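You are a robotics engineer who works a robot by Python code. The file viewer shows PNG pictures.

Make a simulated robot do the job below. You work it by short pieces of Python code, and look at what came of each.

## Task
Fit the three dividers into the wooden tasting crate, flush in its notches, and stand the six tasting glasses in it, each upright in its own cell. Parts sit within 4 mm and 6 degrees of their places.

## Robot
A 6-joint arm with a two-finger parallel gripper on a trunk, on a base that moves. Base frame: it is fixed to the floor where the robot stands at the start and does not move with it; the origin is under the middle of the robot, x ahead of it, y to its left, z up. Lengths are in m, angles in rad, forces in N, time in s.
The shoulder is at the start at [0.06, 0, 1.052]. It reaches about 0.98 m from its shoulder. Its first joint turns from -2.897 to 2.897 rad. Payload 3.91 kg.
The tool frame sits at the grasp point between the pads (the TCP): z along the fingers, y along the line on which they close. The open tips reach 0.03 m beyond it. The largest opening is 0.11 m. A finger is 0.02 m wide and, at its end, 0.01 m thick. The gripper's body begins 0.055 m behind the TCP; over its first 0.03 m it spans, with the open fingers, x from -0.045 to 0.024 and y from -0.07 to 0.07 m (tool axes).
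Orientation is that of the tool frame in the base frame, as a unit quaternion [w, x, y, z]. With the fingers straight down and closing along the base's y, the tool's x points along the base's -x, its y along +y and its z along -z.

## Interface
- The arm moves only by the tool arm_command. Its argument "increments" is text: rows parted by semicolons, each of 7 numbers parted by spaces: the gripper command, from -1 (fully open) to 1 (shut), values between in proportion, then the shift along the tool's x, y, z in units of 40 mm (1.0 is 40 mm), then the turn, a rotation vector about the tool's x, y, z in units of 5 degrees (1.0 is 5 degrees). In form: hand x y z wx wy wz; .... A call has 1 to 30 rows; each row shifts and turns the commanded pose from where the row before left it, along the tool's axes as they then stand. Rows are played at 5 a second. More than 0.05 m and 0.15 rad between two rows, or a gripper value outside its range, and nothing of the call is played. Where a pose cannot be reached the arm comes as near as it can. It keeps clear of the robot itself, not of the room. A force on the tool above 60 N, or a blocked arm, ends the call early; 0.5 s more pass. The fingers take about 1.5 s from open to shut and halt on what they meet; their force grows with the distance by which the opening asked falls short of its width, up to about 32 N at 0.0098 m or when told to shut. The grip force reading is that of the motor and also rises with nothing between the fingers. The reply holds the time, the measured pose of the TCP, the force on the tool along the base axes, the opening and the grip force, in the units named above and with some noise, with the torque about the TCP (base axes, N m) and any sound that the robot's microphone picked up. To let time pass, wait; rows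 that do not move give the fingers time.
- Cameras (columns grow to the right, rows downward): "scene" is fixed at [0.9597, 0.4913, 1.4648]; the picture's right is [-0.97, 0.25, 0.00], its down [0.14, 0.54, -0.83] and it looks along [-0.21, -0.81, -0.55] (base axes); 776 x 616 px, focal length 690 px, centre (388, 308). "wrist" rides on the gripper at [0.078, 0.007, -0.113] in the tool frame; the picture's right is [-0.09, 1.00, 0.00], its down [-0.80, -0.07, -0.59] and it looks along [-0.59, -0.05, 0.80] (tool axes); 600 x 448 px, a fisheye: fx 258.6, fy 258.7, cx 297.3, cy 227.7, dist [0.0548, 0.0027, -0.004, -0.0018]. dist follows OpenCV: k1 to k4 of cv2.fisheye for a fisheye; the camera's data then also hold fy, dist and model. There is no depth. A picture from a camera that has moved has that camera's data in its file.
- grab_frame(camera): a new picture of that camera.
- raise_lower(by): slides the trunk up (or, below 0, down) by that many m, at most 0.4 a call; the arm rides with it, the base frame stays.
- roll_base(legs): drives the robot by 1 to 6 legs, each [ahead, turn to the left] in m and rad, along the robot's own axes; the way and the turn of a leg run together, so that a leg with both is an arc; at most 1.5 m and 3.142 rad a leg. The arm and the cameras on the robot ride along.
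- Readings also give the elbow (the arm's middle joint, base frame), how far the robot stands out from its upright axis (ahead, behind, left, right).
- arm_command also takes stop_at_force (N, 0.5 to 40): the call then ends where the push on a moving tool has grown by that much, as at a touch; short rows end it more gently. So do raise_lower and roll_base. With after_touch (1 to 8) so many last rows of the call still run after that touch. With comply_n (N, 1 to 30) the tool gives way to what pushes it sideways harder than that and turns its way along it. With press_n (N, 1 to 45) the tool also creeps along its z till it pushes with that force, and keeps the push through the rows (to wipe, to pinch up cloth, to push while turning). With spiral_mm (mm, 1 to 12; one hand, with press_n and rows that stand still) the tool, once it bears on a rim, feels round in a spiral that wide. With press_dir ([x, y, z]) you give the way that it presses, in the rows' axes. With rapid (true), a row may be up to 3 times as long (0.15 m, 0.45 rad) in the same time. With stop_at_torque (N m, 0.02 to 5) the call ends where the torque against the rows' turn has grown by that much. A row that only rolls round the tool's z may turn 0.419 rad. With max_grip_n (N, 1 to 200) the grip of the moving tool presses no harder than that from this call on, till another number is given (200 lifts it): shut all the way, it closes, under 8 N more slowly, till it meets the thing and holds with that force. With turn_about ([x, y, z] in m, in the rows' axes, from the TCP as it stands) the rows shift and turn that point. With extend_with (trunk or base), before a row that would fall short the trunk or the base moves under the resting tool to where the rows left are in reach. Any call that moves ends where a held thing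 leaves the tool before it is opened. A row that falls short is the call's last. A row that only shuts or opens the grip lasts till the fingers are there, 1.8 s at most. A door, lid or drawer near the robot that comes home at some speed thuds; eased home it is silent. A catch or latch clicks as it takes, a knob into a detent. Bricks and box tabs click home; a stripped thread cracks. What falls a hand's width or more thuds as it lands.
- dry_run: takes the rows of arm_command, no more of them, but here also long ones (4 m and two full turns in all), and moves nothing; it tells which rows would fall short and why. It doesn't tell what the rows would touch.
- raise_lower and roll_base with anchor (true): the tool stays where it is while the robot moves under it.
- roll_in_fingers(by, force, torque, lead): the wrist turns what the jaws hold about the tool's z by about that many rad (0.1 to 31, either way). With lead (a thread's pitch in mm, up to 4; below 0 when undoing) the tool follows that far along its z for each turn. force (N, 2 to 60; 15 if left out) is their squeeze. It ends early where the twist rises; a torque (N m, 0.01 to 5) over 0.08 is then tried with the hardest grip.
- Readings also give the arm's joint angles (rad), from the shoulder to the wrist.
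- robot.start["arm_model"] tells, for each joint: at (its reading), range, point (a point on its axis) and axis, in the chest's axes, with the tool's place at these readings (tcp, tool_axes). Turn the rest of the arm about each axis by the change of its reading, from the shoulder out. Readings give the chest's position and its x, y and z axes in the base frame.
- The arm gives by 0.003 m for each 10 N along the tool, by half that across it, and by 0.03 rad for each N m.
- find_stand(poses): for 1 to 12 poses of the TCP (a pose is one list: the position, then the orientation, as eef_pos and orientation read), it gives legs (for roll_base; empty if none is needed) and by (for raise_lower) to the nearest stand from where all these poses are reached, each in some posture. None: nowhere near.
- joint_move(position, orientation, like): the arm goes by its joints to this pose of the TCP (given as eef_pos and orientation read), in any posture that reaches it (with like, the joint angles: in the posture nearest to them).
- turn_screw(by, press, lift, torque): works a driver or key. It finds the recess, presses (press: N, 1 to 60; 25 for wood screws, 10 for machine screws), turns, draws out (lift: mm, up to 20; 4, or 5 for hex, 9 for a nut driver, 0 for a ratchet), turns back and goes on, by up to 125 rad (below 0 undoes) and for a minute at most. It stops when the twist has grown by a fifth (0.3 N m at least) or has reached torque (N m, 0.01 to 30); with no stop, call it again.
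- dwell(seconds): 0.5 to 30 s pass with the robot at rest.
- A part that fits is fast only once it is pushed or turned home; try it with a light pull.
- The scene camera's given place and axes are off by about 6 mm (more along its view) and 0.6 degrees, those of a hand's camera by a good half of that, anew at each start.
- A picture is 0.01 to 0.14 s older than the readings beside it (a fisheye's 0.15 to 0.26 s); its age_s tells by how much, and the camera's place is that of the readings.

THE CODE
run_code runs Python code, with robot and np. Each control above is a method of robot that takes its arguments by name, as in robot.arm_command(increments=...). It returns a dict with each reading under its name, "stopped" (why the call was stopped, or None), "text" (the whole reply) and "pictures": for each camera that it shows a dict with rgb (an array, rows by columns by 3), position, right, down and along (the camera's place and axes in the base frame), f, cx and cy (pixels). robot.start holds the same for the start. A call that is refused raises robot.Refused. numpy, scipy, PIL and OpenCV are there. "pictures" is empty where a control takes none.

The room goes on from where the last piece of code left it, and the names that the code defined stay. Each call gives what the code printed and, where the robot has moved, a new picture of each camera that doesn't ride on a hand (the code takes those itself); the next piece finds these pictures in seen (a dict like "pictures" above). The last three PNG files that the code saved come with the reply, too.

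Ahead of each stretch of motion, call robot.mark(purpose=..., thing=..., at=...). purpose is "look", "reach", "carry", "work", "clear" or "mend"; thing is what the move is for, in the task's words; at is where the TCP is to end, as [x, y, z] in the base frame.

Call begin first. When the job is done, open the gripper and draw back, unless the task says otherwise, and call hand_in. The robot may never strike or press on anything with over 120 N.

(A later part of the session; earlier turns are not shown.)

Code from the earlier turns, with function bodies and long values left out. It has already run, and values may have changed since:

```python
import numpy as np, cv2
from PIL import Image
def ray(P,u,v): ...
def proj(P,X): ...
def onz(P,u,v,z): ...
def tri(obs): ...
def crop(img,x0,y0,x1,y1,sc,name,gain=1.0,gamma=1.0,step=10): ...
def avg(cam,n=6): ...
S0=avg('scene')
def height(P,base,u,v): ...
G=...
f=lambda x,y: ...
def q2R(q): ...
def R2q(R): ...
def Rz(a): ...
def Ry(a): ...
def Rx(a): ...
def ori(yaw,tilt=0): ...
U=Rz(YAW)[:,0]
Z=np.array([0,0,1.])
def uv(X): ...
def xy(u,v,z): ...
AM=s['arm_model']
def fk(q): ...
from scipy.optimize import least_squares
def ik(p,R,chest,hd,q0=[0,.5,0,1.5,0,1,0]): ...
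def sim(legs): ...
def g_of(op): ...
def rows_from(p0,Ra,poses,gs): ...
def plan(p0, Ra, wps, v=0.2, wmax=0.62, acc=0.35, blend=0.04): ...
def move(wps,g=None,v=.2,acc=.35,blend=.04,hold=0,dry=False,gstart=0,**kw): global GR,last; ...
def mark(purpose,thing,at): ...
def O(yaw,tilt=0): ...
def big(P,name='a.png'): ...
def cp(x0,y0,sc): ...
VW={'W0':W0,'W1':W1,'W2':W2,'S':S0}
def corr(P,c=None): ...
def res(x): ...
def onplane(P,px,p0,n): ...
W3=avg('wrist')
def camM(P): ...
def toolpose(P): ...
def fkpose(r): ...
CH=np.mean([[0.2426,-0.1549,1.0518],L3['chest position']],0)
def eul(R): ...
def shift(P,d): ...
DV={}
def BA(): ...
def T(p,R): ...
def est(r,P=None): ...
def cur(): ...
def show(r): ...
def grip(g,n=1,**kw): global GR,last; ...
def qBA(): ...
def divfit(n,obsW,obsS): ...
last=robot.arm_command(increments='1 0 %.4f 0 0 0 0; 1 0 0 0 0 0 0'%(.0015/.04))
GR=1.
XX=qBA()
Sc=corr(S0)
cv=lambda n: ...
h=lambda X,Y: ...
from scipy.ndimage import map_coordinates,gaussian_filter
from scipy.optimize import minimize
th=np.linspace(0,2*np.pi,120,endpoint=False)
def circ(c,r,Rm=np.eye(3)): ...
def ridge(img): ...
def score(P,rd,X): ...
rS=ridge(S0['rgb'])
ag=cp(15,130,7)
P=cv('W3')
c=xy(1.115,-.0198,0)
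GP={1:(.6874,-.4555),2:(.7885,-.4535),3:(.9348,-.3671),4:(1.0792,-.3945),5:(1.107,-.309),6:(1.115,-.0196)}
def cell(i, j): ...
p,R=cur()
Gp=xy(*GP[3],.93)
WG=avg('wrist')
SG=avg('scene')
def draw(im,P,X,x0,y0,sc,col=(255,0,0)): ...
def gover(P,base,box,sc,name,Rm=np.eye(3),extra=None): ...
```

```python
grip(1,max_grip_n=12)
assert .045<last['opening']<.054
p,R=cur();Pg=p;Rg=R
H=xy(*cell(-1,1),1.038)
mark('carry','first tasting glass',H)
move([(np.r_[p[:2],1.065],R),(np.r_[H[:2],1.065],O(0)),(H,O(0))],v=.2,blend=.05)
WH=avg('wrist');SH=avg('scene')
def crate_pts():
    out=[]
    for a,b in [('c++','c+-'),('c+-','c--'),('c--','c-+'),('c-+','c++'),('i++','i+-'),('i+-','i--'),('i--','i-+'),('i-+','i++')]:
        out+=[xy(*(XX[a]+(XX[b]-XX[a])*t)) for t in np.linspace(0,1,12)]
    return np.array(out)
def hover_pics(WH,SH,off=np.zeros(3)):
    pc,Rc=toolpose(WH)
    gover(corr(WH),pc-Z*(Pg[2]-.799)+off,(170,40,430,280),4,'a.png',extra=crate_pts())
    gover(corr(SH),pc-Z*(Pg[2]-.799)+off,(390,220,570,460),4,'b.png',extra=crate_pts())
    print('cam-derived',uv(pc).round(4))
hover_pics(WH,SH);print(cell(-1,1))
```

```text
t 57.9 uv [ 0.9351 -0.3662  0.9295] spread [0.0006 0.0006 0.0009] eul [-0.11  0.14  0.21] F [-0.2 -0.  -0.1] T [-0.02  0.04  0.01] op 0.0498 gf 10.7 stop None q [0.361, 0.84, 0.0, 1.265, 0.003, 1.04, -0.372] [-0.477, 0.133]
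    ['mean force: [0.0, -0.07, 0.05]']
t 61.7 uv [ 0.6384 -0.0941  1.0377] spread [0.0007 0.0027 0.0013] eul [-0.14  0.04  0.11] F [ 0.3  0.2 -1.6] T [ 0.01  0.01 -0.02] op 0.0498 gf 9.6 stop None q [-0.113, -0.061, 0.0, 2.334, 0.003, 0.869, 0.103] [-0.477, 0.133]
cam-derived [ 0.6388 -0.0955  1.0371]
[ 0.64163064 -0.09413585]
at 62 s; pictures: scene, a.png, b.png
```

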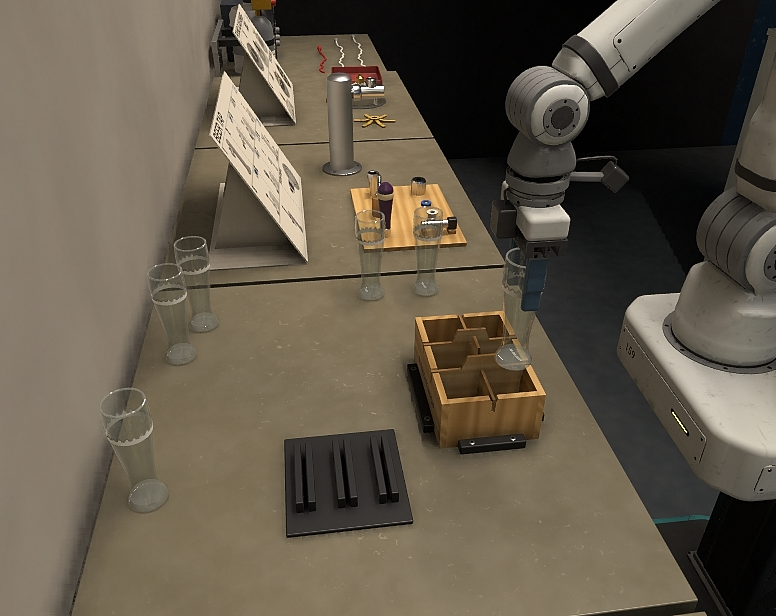

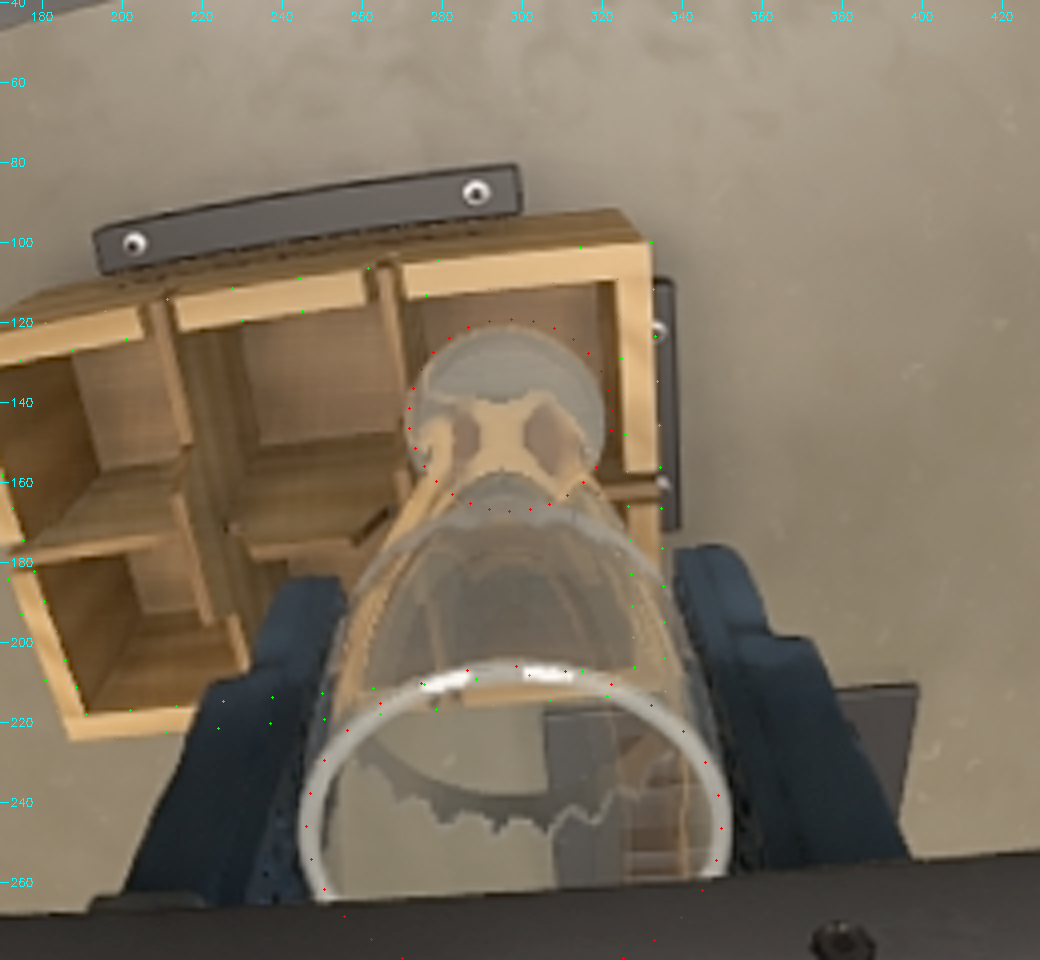

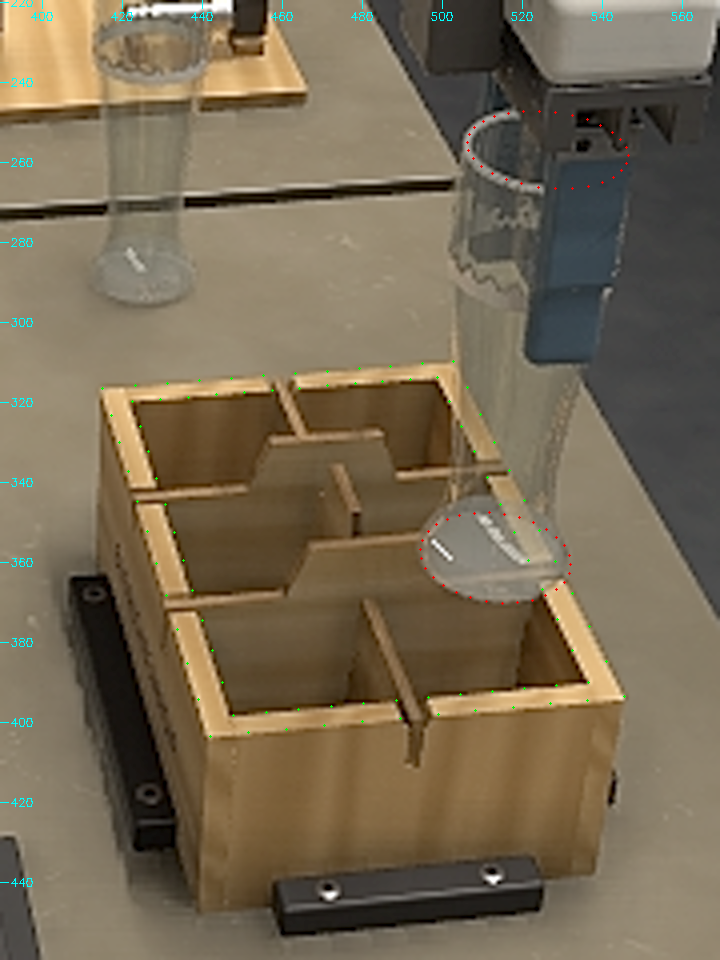

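```python
p,R=cur();tg=p+xy(.002,.0008,0);tg[2]=.933
mark('carry','first tasting glass',tg)
move([(np.r_[tg[:2],1.028],R),(tg,R)],v=.05,stop_at_force=3)
WH=avg('wrist');SH=avg('scene');hover_pics(WH,SH)
```

```text
t 66.6 uv [ 0.6412 -0.094   0.9372] spread [0.0019 0.0003 0.0017] eul [-0.09 -0.05  0.18] F [-0.2 -0.  -1.1] T [ 0.   -0.03 -0.04] op 0.0496 gf 10.2 stop stopped in row 12: the force on the tool changed by as much as was asked; the commanded pose now lies on the row's line, as far along as the tool got q [-0.112, 0.159, 0.0, 2.443, 0.005, 0.538, 0.098] [-0.477, 0.133]
    ["stopped in row 12: the force on the tool changed by as much as was asked; the commanded pose now lies on the row's line, as far along as the tool got"]
cam-derived [ 0.642  -0.0941  0.9362]
at 67 s; pictures: scene, a.png, b.png
```

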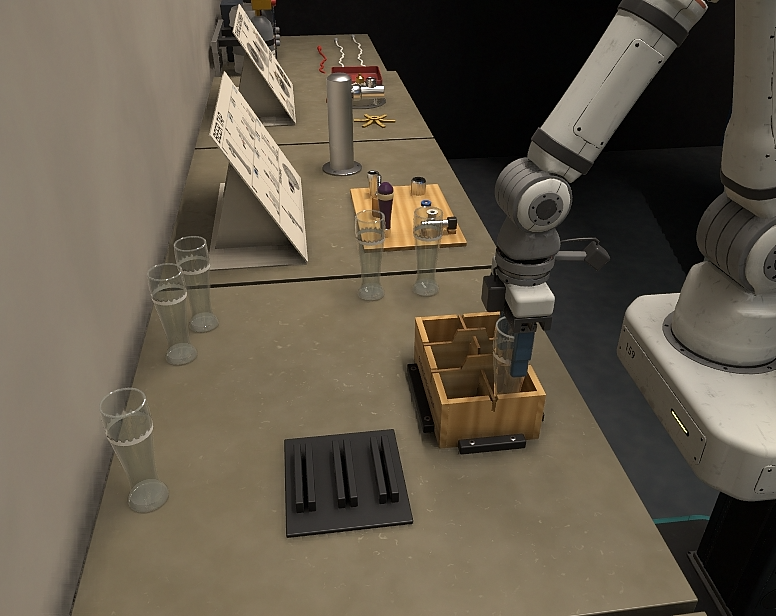

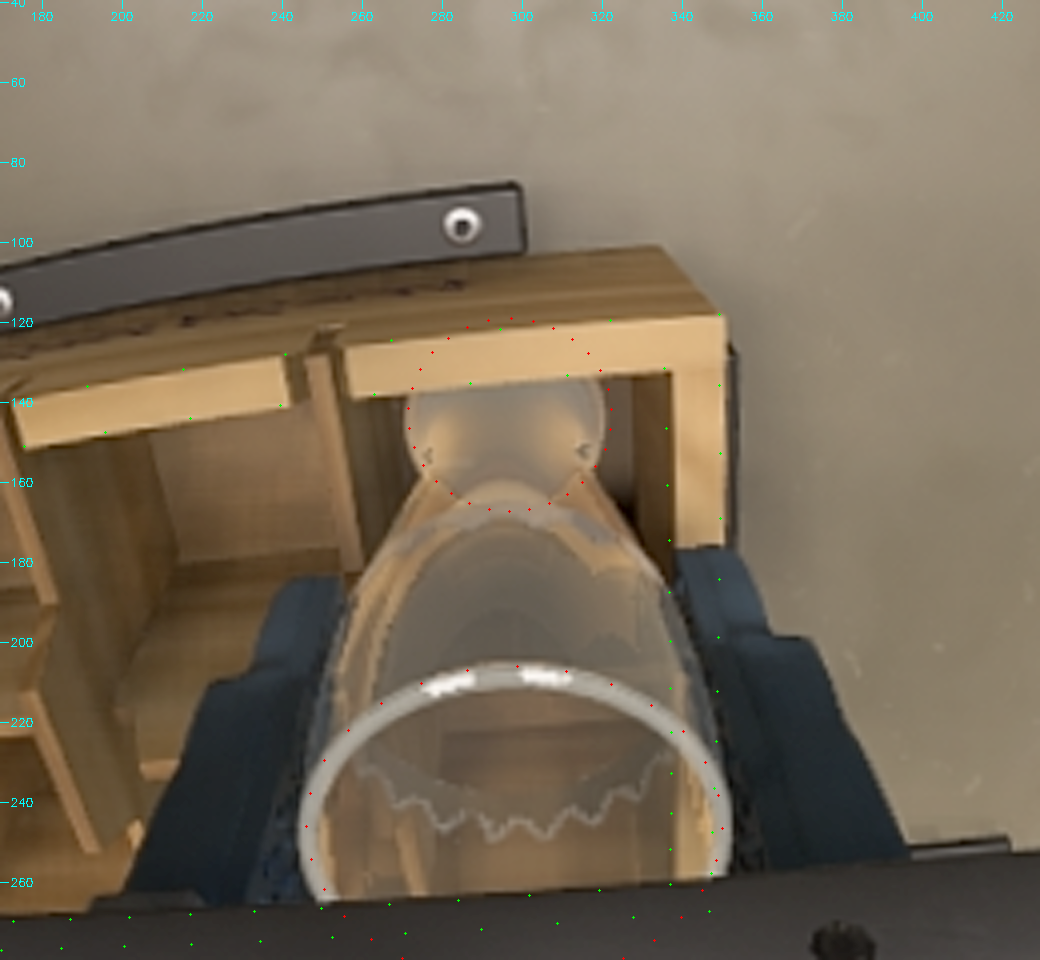

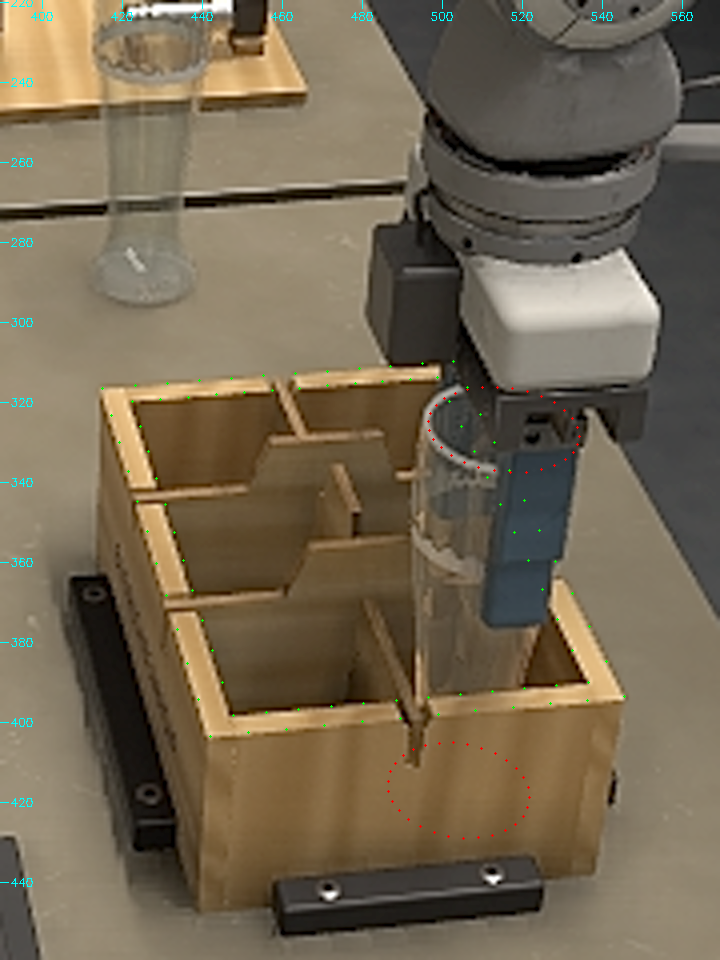

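```python
def simq(p0,Ra,wps,q0,**kw):
    q=np.array(q0,float);Q=[];err=0
    for p_,R_ in plan(p0,Ra,wps,**kw):
        q,e=ik(p_,R_,CH,-7.143,np.clip(q,np.array(AM['range'])[:,0]+1e-3,np.array(AM['range'])[:,1]-1e-3));Q.append(q);err=max(err,e)
    Q=np.array(Q);print(len(Q),'err',err,'min',Q.min(0),'max',Q.max(0),'step',np.abs(np.diff(Q,axis=0)).max(0).round(2),'end',Q[-1]);return Q[-1]
TL=18
p,R=cur();q=last['joint angles']
for k,yp,c,yc in [(5,10,(-1,-1),40),(4,0,(1,-1),0),(6,0,(1,1),0)]:
    Gp=xy(*GP[k],.93);Rp=O(yp,TL);up=Gp-Rp[:,2]*.1
    q=simq(p,R,[(np.r_[p[:2],1.03],R),(up,Rp),(Gp,Rp)],q)
    H=xy(*cell(*c),.937)
    q=simq(Gp,Rp,[(Gp+Z*.135-U*.04,Rp),(np.r_[H[:2],1.065],O(yc,TL)),(H,O(yc,TL))],q);p,R=H,O(yc,TL)
```

```text
20 err 0 min [-0.11  0.    0.    0.64  0.    0.56 -0.5 ] max [0.26 1.17 0.   2.44 0.15 1.09 0.1 ] step [0.05 0.11 0.   0.19 0.02 0.11 0.07] end [ 0.25  1.17  0.    0.64  0.15  1.05 -0.49]
21 err 0 min [ 0.25 -0.08  0.    0.65  0.15  0.45 -1.78] max [ 0.43  1.15  0.    2.5   0.7   1.13 -0.49] step [0.03 0.12 0.   0.2  0.1  0.12 0.11] end [ 0.43  0.15  0.    2.5   0.7   0.45 -1.78]
19 err 0 min [ 0.36 -0.02  0.    0.69  0.13  0.47 -1.74] max [ 0.43  1.14  0.    2.5   0.67  1.05 -0.42] step [0.01 0.11 0.   0.2  0.09 0.1  0.11] end [ 0.36  1.14  0.    0.69  0.13  1.02 -0.42]
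20 err 0 min [ 0.26 -0.01  0.    0.7   0.13  0.23 -0.63] max [ 0.37  1.13  0.    2.42  0.38  1.11 -0.39] step [0.02 0.12 0.   0.2  0.07 0.12 0.07] end [ 0.26  0.21  0.    2.42  0.38  0.23 -0.63]
19 err 0 min [-0.16  0.04  0.    0.75 -0.05  0.25 -0.6 ] max [0.26 1.11 0.   2.41 0.35 1.   0.17] step [0.06 0.11 0.   0.19 0.07 0.1  0.1 ] end [-0.16  1.11  0.    0.75 -0.05  0.97  0.17]
20 err 0 min [-0.16 -0.04  0.    0.76 -0.17  0.19  0.15] max [-0.11  1.1   0.    2.45 -0.05  1.06  0.26] step [0.01 0.11 0.   0.2  0.03 0.12 0.03] end [-0.11  0.19  0.    2.45 -0.17  0.19  0.26]
at 67 s; pictures: none, as the robot has not moved
```

```python
def release_and_reach(k,Rp,name_old,name_new,op=.07,op2=None):
    p,R=cur()
    mark('clear',name_old,p)
    grip(g_of(op))
    assert last['opening']>op-.003
    Gp=xy(*GP[k],.93);up=Gp-Rp[:,2]*.105
    mark('reach',name_new,Gp)
    move([(np.r_[p[:2],1.035],R),(up,Rp),(Gp,Rp)],v=.2,blend=.035,g=None if op2 is None else g_of(op2),gstart=5)
    WG=avg('wrist');SG=avg('scene')
    gover(corr(WG),xy(*GP[k],.799),(150,40,450,280),4,'a.png')
    crop(SG['rgb'],390,260,570,460,5,'b.png',gamma=.8)
    print('cam-derived',uv(toolpose(WG)[0]).round(4),GP[k]);return WG,SG
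WG,SG=release_and_reach(5,O(10,TL),'first tasting glass','second tasting glass')
```

```text
t 67.3 uv [ 0.6413 -0.094   0.9369] spread [0.0019 0.0003 0.0013] eul [-0.09 -0.05  0.18] F [ 0.  -0.4  0.3] T [ 0.04 -0.01 -0.04] op 0.0695 gf 0.2 stop None q [-0.112, 0.161, 0.0, 2.443, 0.005, 0.536, 0.098] [-0.477, 0.133]
    ['mean force: [0.04, -0.22, -0.31]']
t 71.8 uv [ 1.11   -0.3072  0.9319] spread [0.0017 0.0014 0.0009] eul [ 10.23 -17.94  -0.24] F [ 1.2 -0.5 -0.4] T [0.02 0.   0.02] op 0.0695 gf 0.0 stop None q [0.244, 1.168, 0.0, 0.632, 0.145, 1.059, -0.487] [-0.477, 0.133]
cam-derived [ 1.1109 -0.3076  0.9316] (1.107, -0.309)
at 72 s; pictures: scene, a.png, b.png
```

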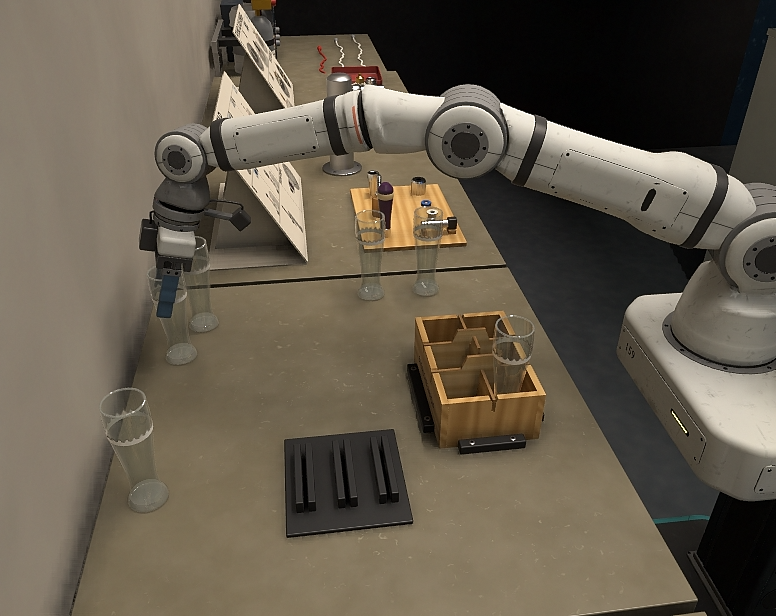

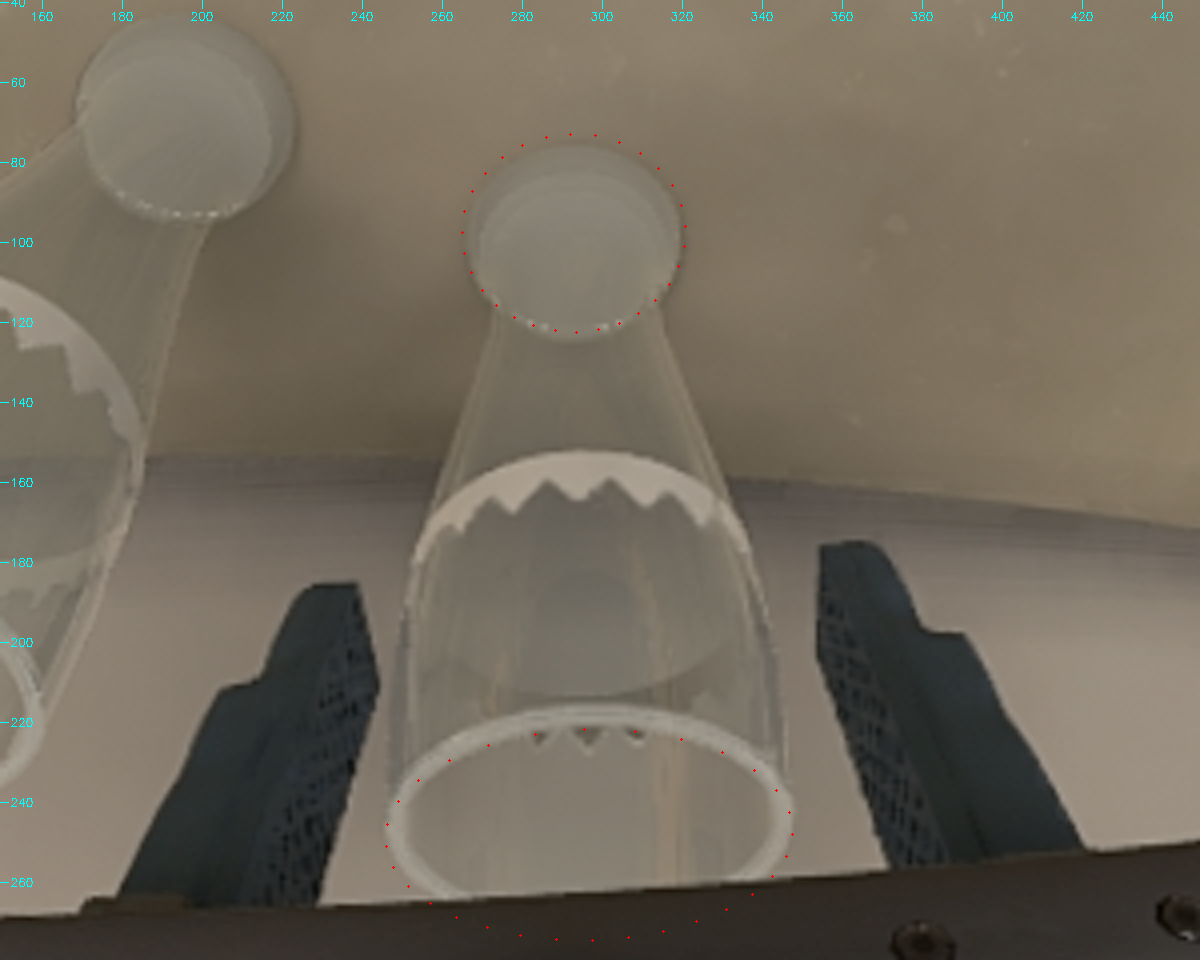

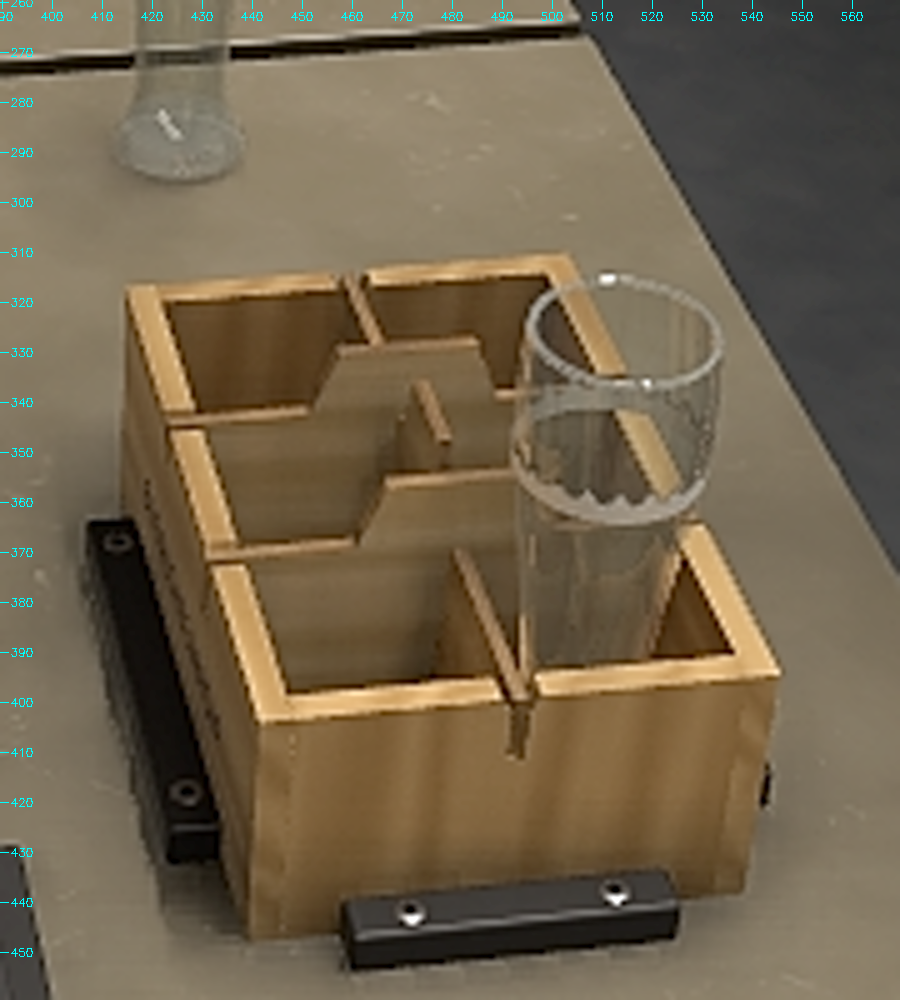

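```python
P=corr(WG);print(WG['age_s'])
gover(P,xy(*GP[5],.799),(40,20,400,280),3,'a.png',extra=np.r_[circ(xy(*GP[4],.8),.0245)[::4],circ(xy(*GP[4],.9535),.0238)[::4]])
i1=crop(S0['rgb'],135,225,230,375,6,'b.png');i2=crop(SG['rgb'],135,225,230,375,6,'b.png')
p,R=cur();draw(i2,corr(SG),[p+R@np.array([x,.0447,z]) for x in(-.01,.01) for z in np.linspace(.03,-.03,7)],135,225,6)
Image.fromarray(np.hstack([i1,i2])).save('b.png')
```

```text
0.213
at 72 s; pictures: a.png, b.png
```

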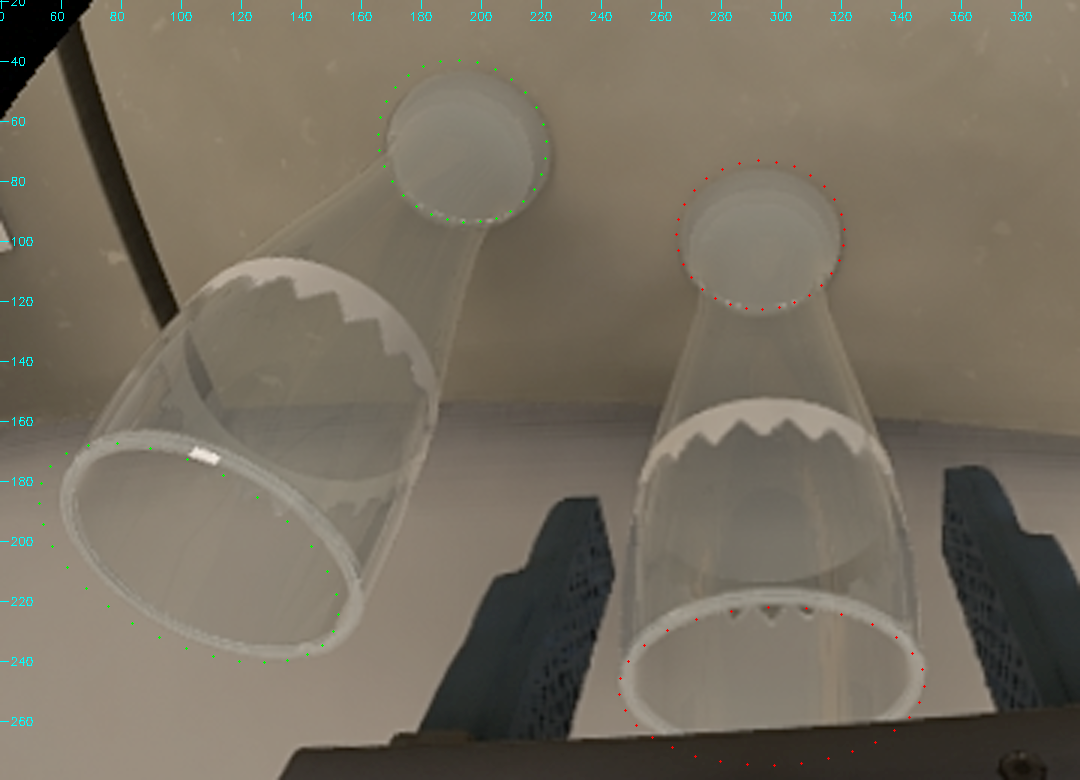

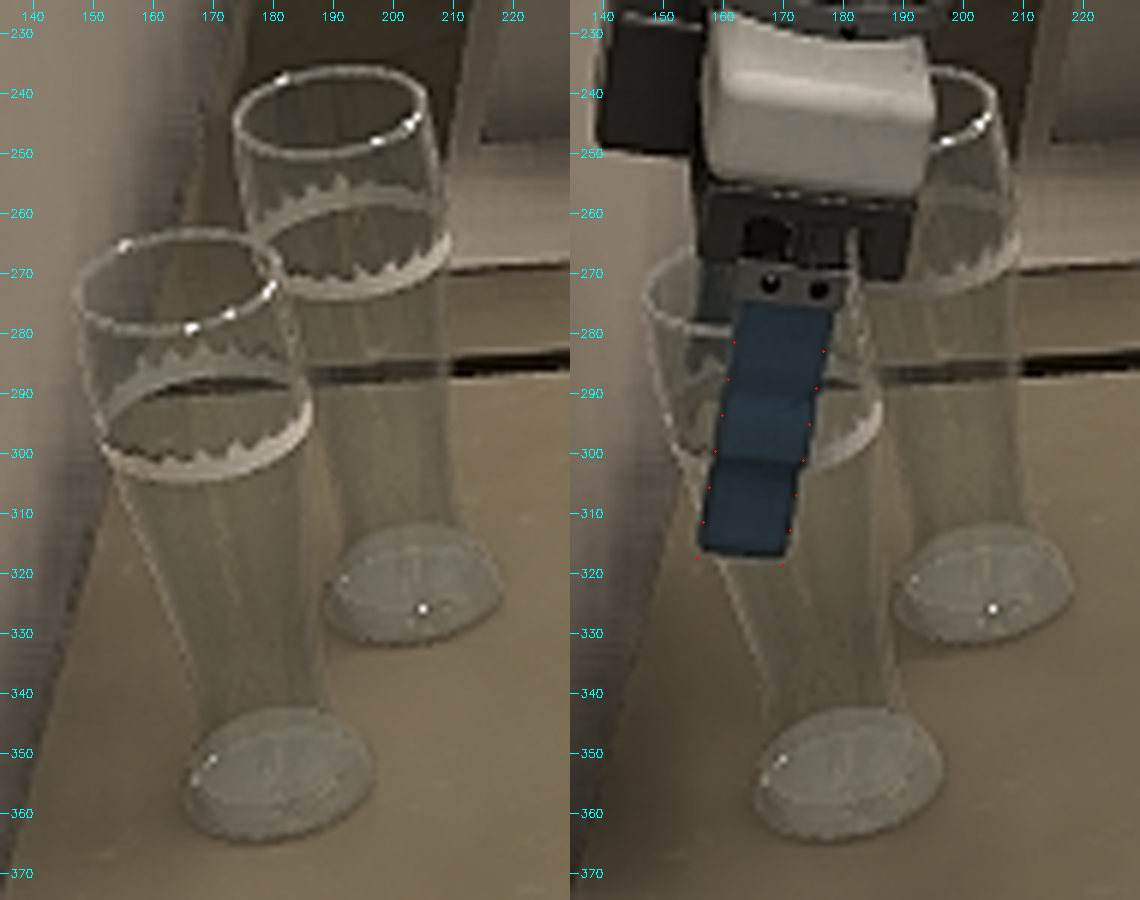

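```python
def shut_at(tg):
    global last,GR
    p,R=cur();d=R.T@(tg-p)/.04
    last=robot.arm_command(increments='1 %.4f %.4f %.4f 0 0 0; 1 0 0 0 0 0 0'%tuple(d)+'; 1 0 0 0 0 0 0'*4,max_grip_n=12);GR=1.;show(last)
    if last['opening']>.0505 or last['grip_force']<8: grip(1,n=3)
    assert .045<last['opening']<.052 and last['grip_force']>8
def rimfit(P,zrim,c0):
    Pc=corr(P);g=P['rgb'].astype(float).mean(2);rd=np.clip(gaussian_filter(g,1.2)-gaussian_filter(g,4.),-15,15)
    def sc(x):
        q=proj(Pc,circ(np.r_[c0[:2]+x[:2]*.001,zrim+x[2]*.001],.0238));w=q[:,1]<257-(q[:,0]-300)*.06
        return -(map_coordinates(rd,[q[:,1],q[:,0]],order=1)*w).sum()/max(w.sum(),40)
    b=min((minimize(sc,np.random.randn(3)*[2,2,.7],method='Nelder-Mead') for _ in range(10)),key=lambda r:r.fun)
    return np.r_[c0[:2],zrim]+b.x*.001,b.fun
shut_at(xy(GP[5][0]-.0015,GP[5][1],.93))
Pg,Rg=cur();Wg=avg('wrist',3);c,f_=rimfit(Wg,.9535,xy(*GP[5],0));pc,Rc=toolpose(Wg);OFF=Rc.T@np.r_[(c-pc)[:2],0];print(uv(c).round(4),f_,uv(c-pc).round(4))
Rn=Rz(30)@Rg
H=xy(*cell(-1,-1),1.038)-Rn@OFF+U*.002
mark('carry','second tasting glass',H)
move([(Pg+Z*.138-U*.04,Rg),(np.r_[H[:2],1.068],Rn),(H,Rn)],v=.2,blend=.05,hold=1)
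WH=avg('wrist');SH=avg('scene');hover_pics(WH,SH,Rn@OFF);print(cell(-1,-1),uv(Rn@OFF))
```

```text
t 73.8 uv [ 1.1043 -0.309   0.93  ] spread [0.0002 0.0024 0.0001] eul [ 10.18 -18.08  -0.38] F [0.5 0.3 1.7] T [-0.04 -0.04  0.04] op 0.0512 gf 10.1 stop None q [0.248, 1.143, 0.0, 0.688, 0.148, 1.026, -0.496] [-0.477, 0.133]
    ['mean force: [0.21, 0.08, 0.16]']
t 74.9 uv [ 1.1042 -0.3089  0.9305] spread [0.0005 0.0024 0.0017] eul [ 10.16 -18.05  -0.38] F [0.3 1.  0.5] T [0.01 0.01 0.  ] op 0.0512 gf 9.6 stop None q [0.248, 1.141, 0.0, 0.688, 0.147, 1.026, -0.494] [-0.477, 0.133]
    ['mean force: [0.1, -0.07, 0.8]']
[ 1.1108 -0.3095  0.951 ] -14.32780534998723 [0.0067 0.0008 0.021 ]
t 79.1 uv [ 0.6381 -0.223   1.0361] spread [0.0009 0.0021 0.0022] eul [ 40.31 -17.94  -0.32] F [ 0.7  0.7 -2. ] T [-0.    0.01  0.02] op 0.0512 gf 10.4 stop None q [0.454, -0.087, 0.0, 2.398, 0.428, 0.745, -1.473] [-0.477, 0.133]
cam-derived [ 0.6384 -0.2244  1.0349]
[ 0.64216995 -0.21773467] [5.36431215e-03 4.05315230e-03 1.19485744e-05]
at 79 s; pictures: scene, a.png, b.png
```

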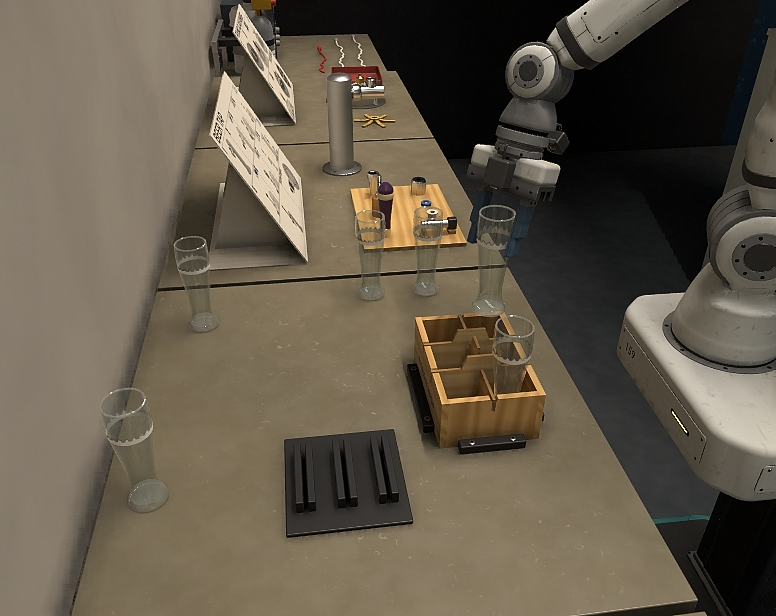

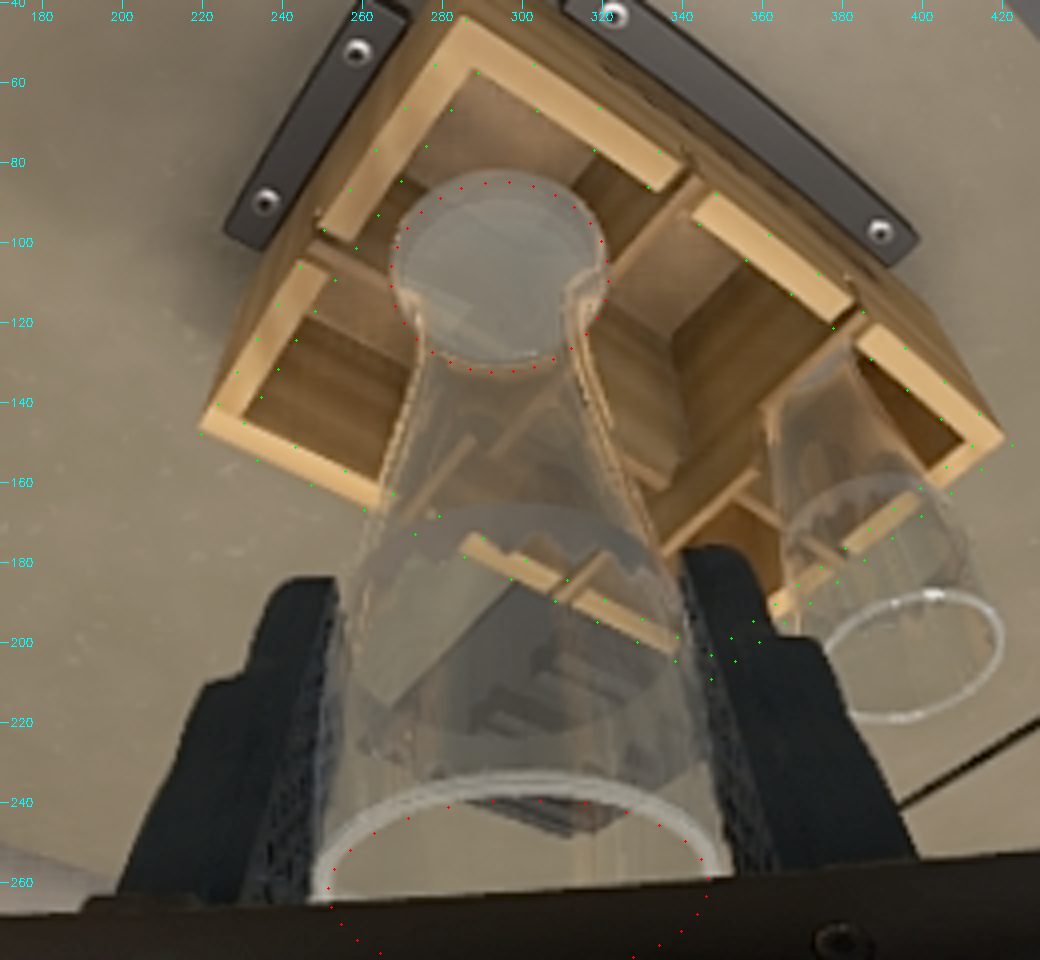

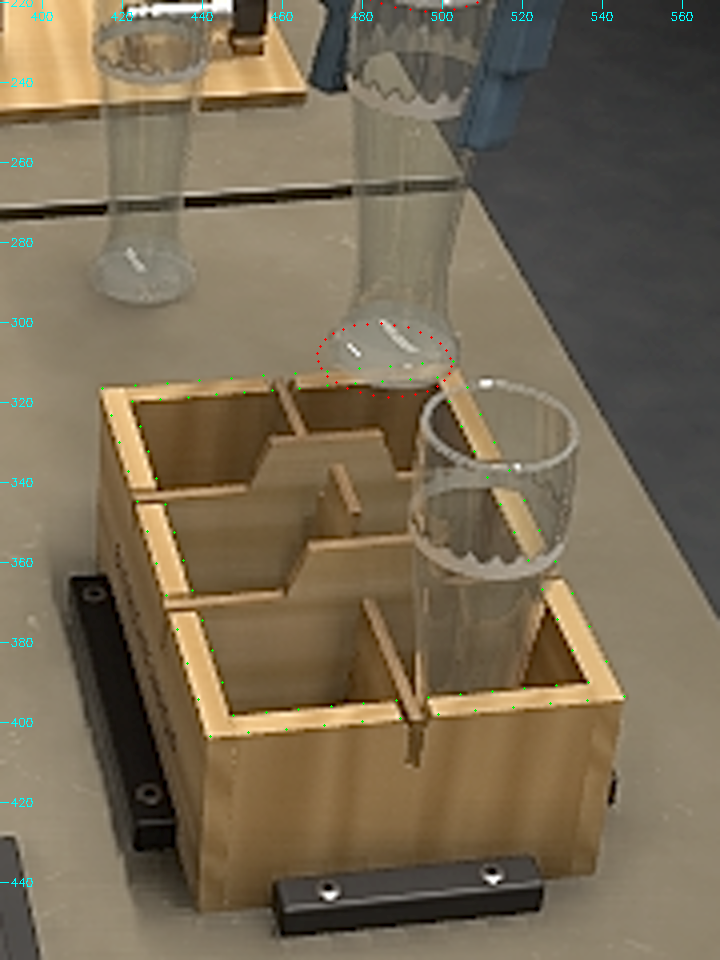

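```python
ah=cp(170,40,4)
def locate(P,obs,basepx,hgt):
    def f(d): 
        Q=corr(shift(P,d));return np.concatenate([(proj(Q,xy(*XX[k]))[0]-px)/.4 for k,px in obs.items()]+[d/np.r_[[.003]*3,[.002]*3]])
    r=least_squares(f,np.zeros(6),x_scale=.001);Q=corr(shift(P,r.x));p,R=toolpose(shift(P,r.x))
    pts=np.array([onz(Q,*px,p[2]-hgt+.001)[:2] for px in basepx])
    c=least_squares(lambda x:np.linalg.norm(pts-x[:2],axis=1)-x[2],np.r_[pts.mean(0),.0245]).x
    print('tool',uv(p).round(4),'res',np.abs(r.fun).max().round(1),'foot',uv(np.r_[c[:2],0]).round(4),'r',c[2].round(4),'off',uv(np.r_[c[:2]-p[:2],0]).round(4));return np.r_[c[:2],0]
ft=locate(WH,{'c--':ah(465,14),'c-+':ah(1006,437),'c+-':ah(197,424),'i--':ah(476,66),'i-+':ah(964,440),'i+-':ah(241,418)},[ah(*p) for p in [(500,170),(390,265),(608,268),(497,367)]],Pg[2]-.799)
```

```text
tool [ 0.6385 -0.2234  1.0376] res 1.6 foot [ 0.6423 -0.2205  0.    ] r 0.0248 off [0.0037 0.0029 0.    ]
at 79 s; pictures: none, as the robot has not moved
```

```python
def lower(d,name):
    p,R=cur();tg=p+d;zl=Pg[2]+.0072;tg[2]=zl-.004
    mark('carry',name,tg)
    move([(np.r_[tg[:2],p[2]-.009],R),(tg,R)],v=.05,stop_at_force=3)
    z=cur()[0][2];print('landing error',round(z-zl,4));return abs(z-zl)<.002
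if lower(xy(*cell(-1,-1),0)-ft,'second tasting glass'):
    WG,SG=release_and_reach(4,O(0,TL),'second tasting glass','third tasting glass')
```

```text
t 84.0 uv [ 0.6404 -0.2212  0.9377] spread [0.0013 0.0009 0.0025] eul [ 40.28 -17.89  -0.38] F [-0.9 -0.6 -2.1] T [-0.    0.04  0.  ] op 0.0512 gf 9.4 stop stopped in row 12: the force on the tool changed by as much as was asked; the commanded pose now lies on the row's line, as far along as the tool got q [0.445, 0.145, 0.0, 2.506, 0.696, 0.45, -1.785] [-0.477, 0.133]
    ["stopped in row 12: the force on the tool changed by as much as was asked; the commanded pose now lies on the row's line, as far along as the tool got"]
landing error 0.0
t 85.5 uv [ 0.6403 -0.2208  0.9362] spread [0.0014 0.0005 0.0016] eul [ 40.29 -17.9   -0.35] F [ 0.   0.  -0.9] T [-0.02 -0.02  0.03] op 0.0702 gf 0.0 stop None q [0.445, 0.15, 0.0, 2.506, 0.703, 0.447, -1.792] [-0.477, 0.133]
    ['mean force: [0.05, -0.01, 0.01]']
t 89.8 uv [ 1.0797 -0.393   0.9293] spread [0.0016 0.0016 0.001 ] eul [ -0.03 -18.2    0.21] F [-0.4  0.1  0.4] T [-0.01 -0.    0.05] op 0.0702 gf 0.0 stop None q [0.354, 1.133, 0.0, 0.709, 0.136, 1.007, -0.421] [-0.477, 0.133]
cam-derived [ 1.0806 -0.3939  0.9292] (1.0792, -0.3945)
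at 90 s; pictures: scene, a.png, b.png
```

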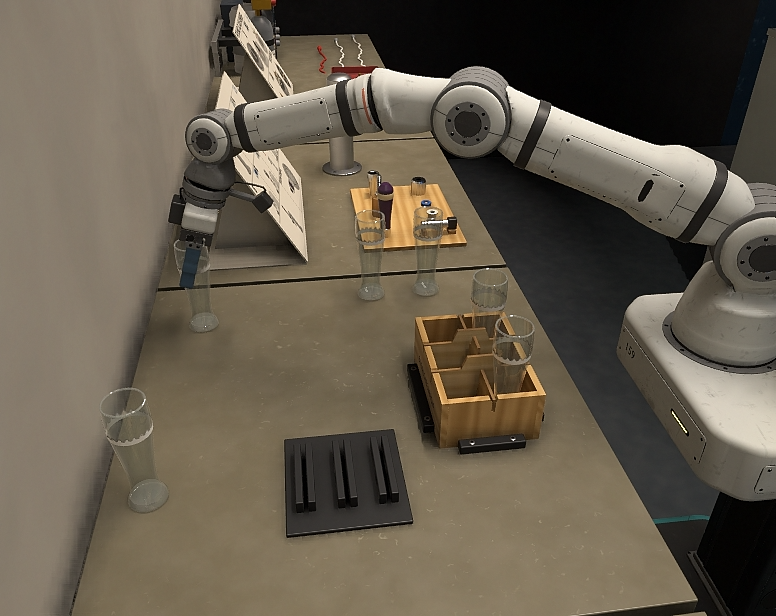

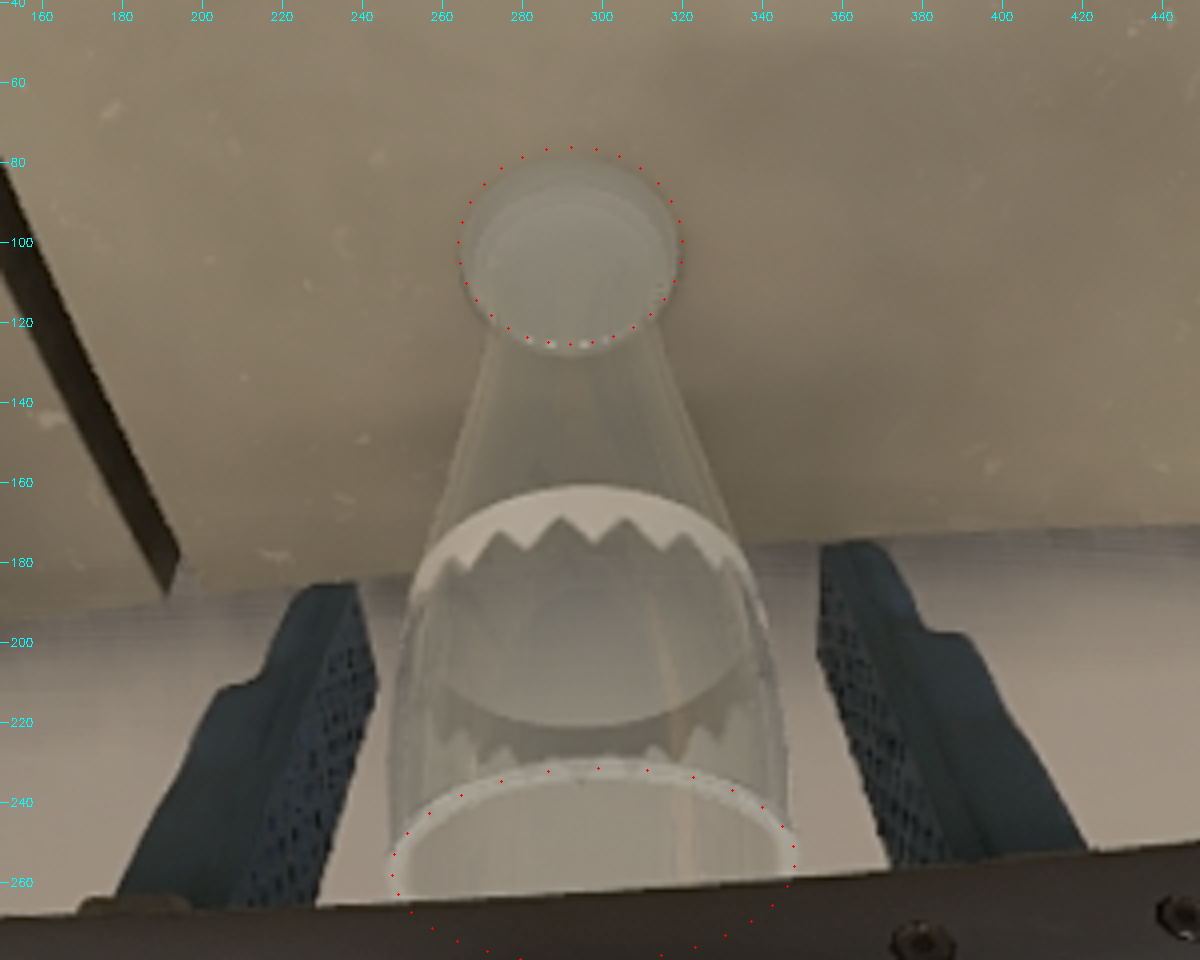

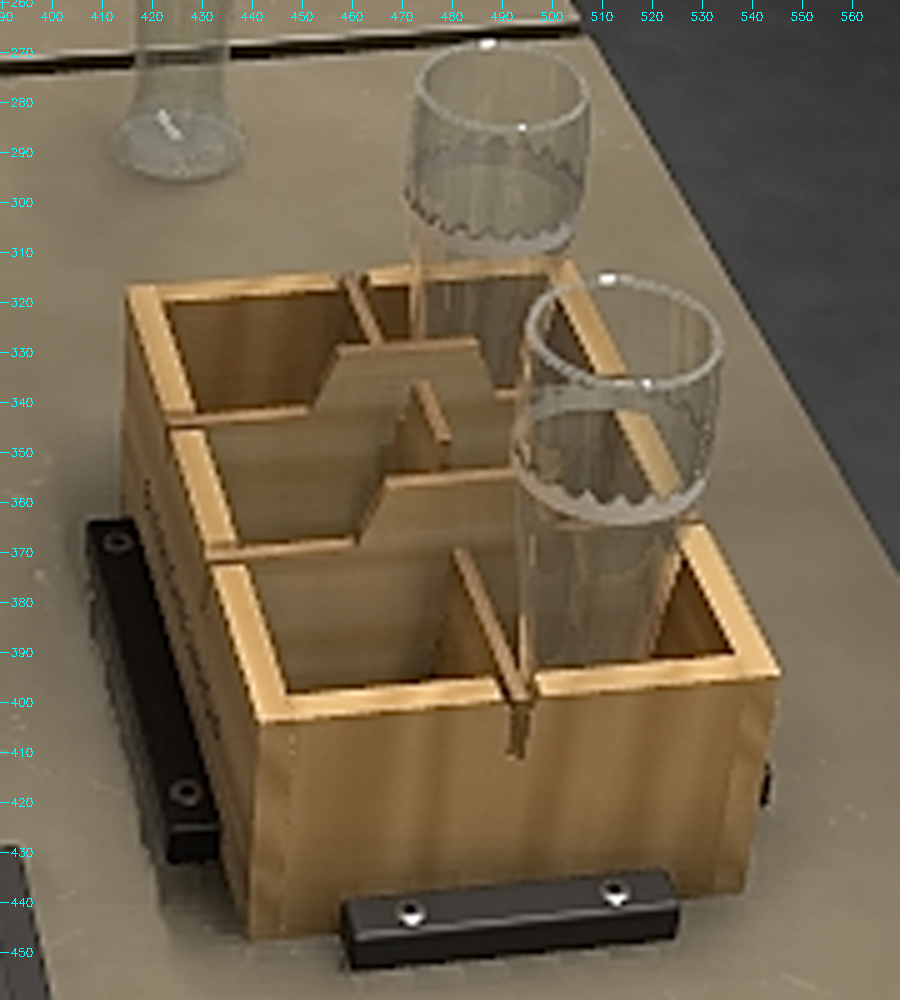

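```python
def shut_at(tg):
    global last,GR
    p,R=cur();d=R.T@(tg-p)/.04
    last=robot.arm_command(increments='1 %.4f %.4f %.4f 0 0 0'%tuple(d)+'; 1 0 0 0 0 0 0'*4,max_grip_n=12);GR=1.;show(last)
    if last['opening']>.052 or last['grip_force']<8: grip(1,n=2)
    assert .045<last['opening']<.052 and last['grip_force']>8
def carry(k,c,dyaw,name,goff=np.zeros(3),zc=1.068,zh=1.038,out=.015,back=.04):
    global Pg,Rg,WH,SH,Rn,OFF
    Pg,Rg=cur();OFF=Rg.T@(xy(*GP[k],Pg[2])+goff-Pg);Rn=Rz(dyaw)@Rg
    H=xy(*cell(*c),zh)-Rn@OFF+U*.001
    mark('carry',name,H)
    move([(np.r_[(Pg-U*back)[:2],zc],Rg),(np.r_[(H+U*out)[:2],zc],Rn),(H,Rn)],v=.18,acc=.25,blend=.05,hold=2)
    WH=avg('wrist');SH=avg('scene');hover_pics(WH,SH,Rn@OFF);print('cell',cell(*c),'off',uv(Rn@OFF).round(4))
p,R=cur();shut_at(p+xy(-.001,-.001,0))
carry(4,(1,-1),0,'third tasting glass',goff=U*.0015)
```

```text
t 91.2 uv [ 1.0783 -0.3941  0.9308] spread [0.0006 0.002  0.0005] eul [ -0.02 -18.19   0.27] F [0.1 0.2 0. ] T [-0.01 -0.02 -0.01] op 0.0523 gf 0.6 stop None q [0.356, 1.129, 0.0, 0.714, 0.138, 1.007, -0.424] [-0.477, 0.133]
    ['mean force: [0.05, 0.19, -0.11]']
t 92.2 uv [ 1.0784 -0.3942  0.9307] spread [0.0008 0.0015 0.0005] eul [ -0.04 -18.06   0.15] F [-0.5 -0.1  0.3] T [0.01 0.03 0.02] op 0.0513 gf 9.5 stop None q [0.356, 1.131, 0.0, 0.71, 0.134, 1.011, -0.422] [-0.477, 0.133]
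    ['mean force: [-0.23, 0.11, 0.64]']
t 96.5 uv [ 0.7012 -0.2172  1.0377] spread [0.0018 0.0015 0.0007] eul [ -0.1  -18.14   0.13] F [-0.   0.4 -1.3] T [-0.02  0.01  0.01] op 0.0513 gf 10.4 stop None q [0.267, -0.019, 0.0, 2.325, 0.169, 0.538, -0.408] [-0.477, 0.133]
    ['mean force: [0.39, 0.05, -1.75]']
cam-derived [ 0.7024 -0.2179  1.0374]
cell [ 0.70416936 -0.21746415] off [ 0.0023 -0.0003 -0.    ]
at 97 s; pictures: scene, a.png, b.png
```

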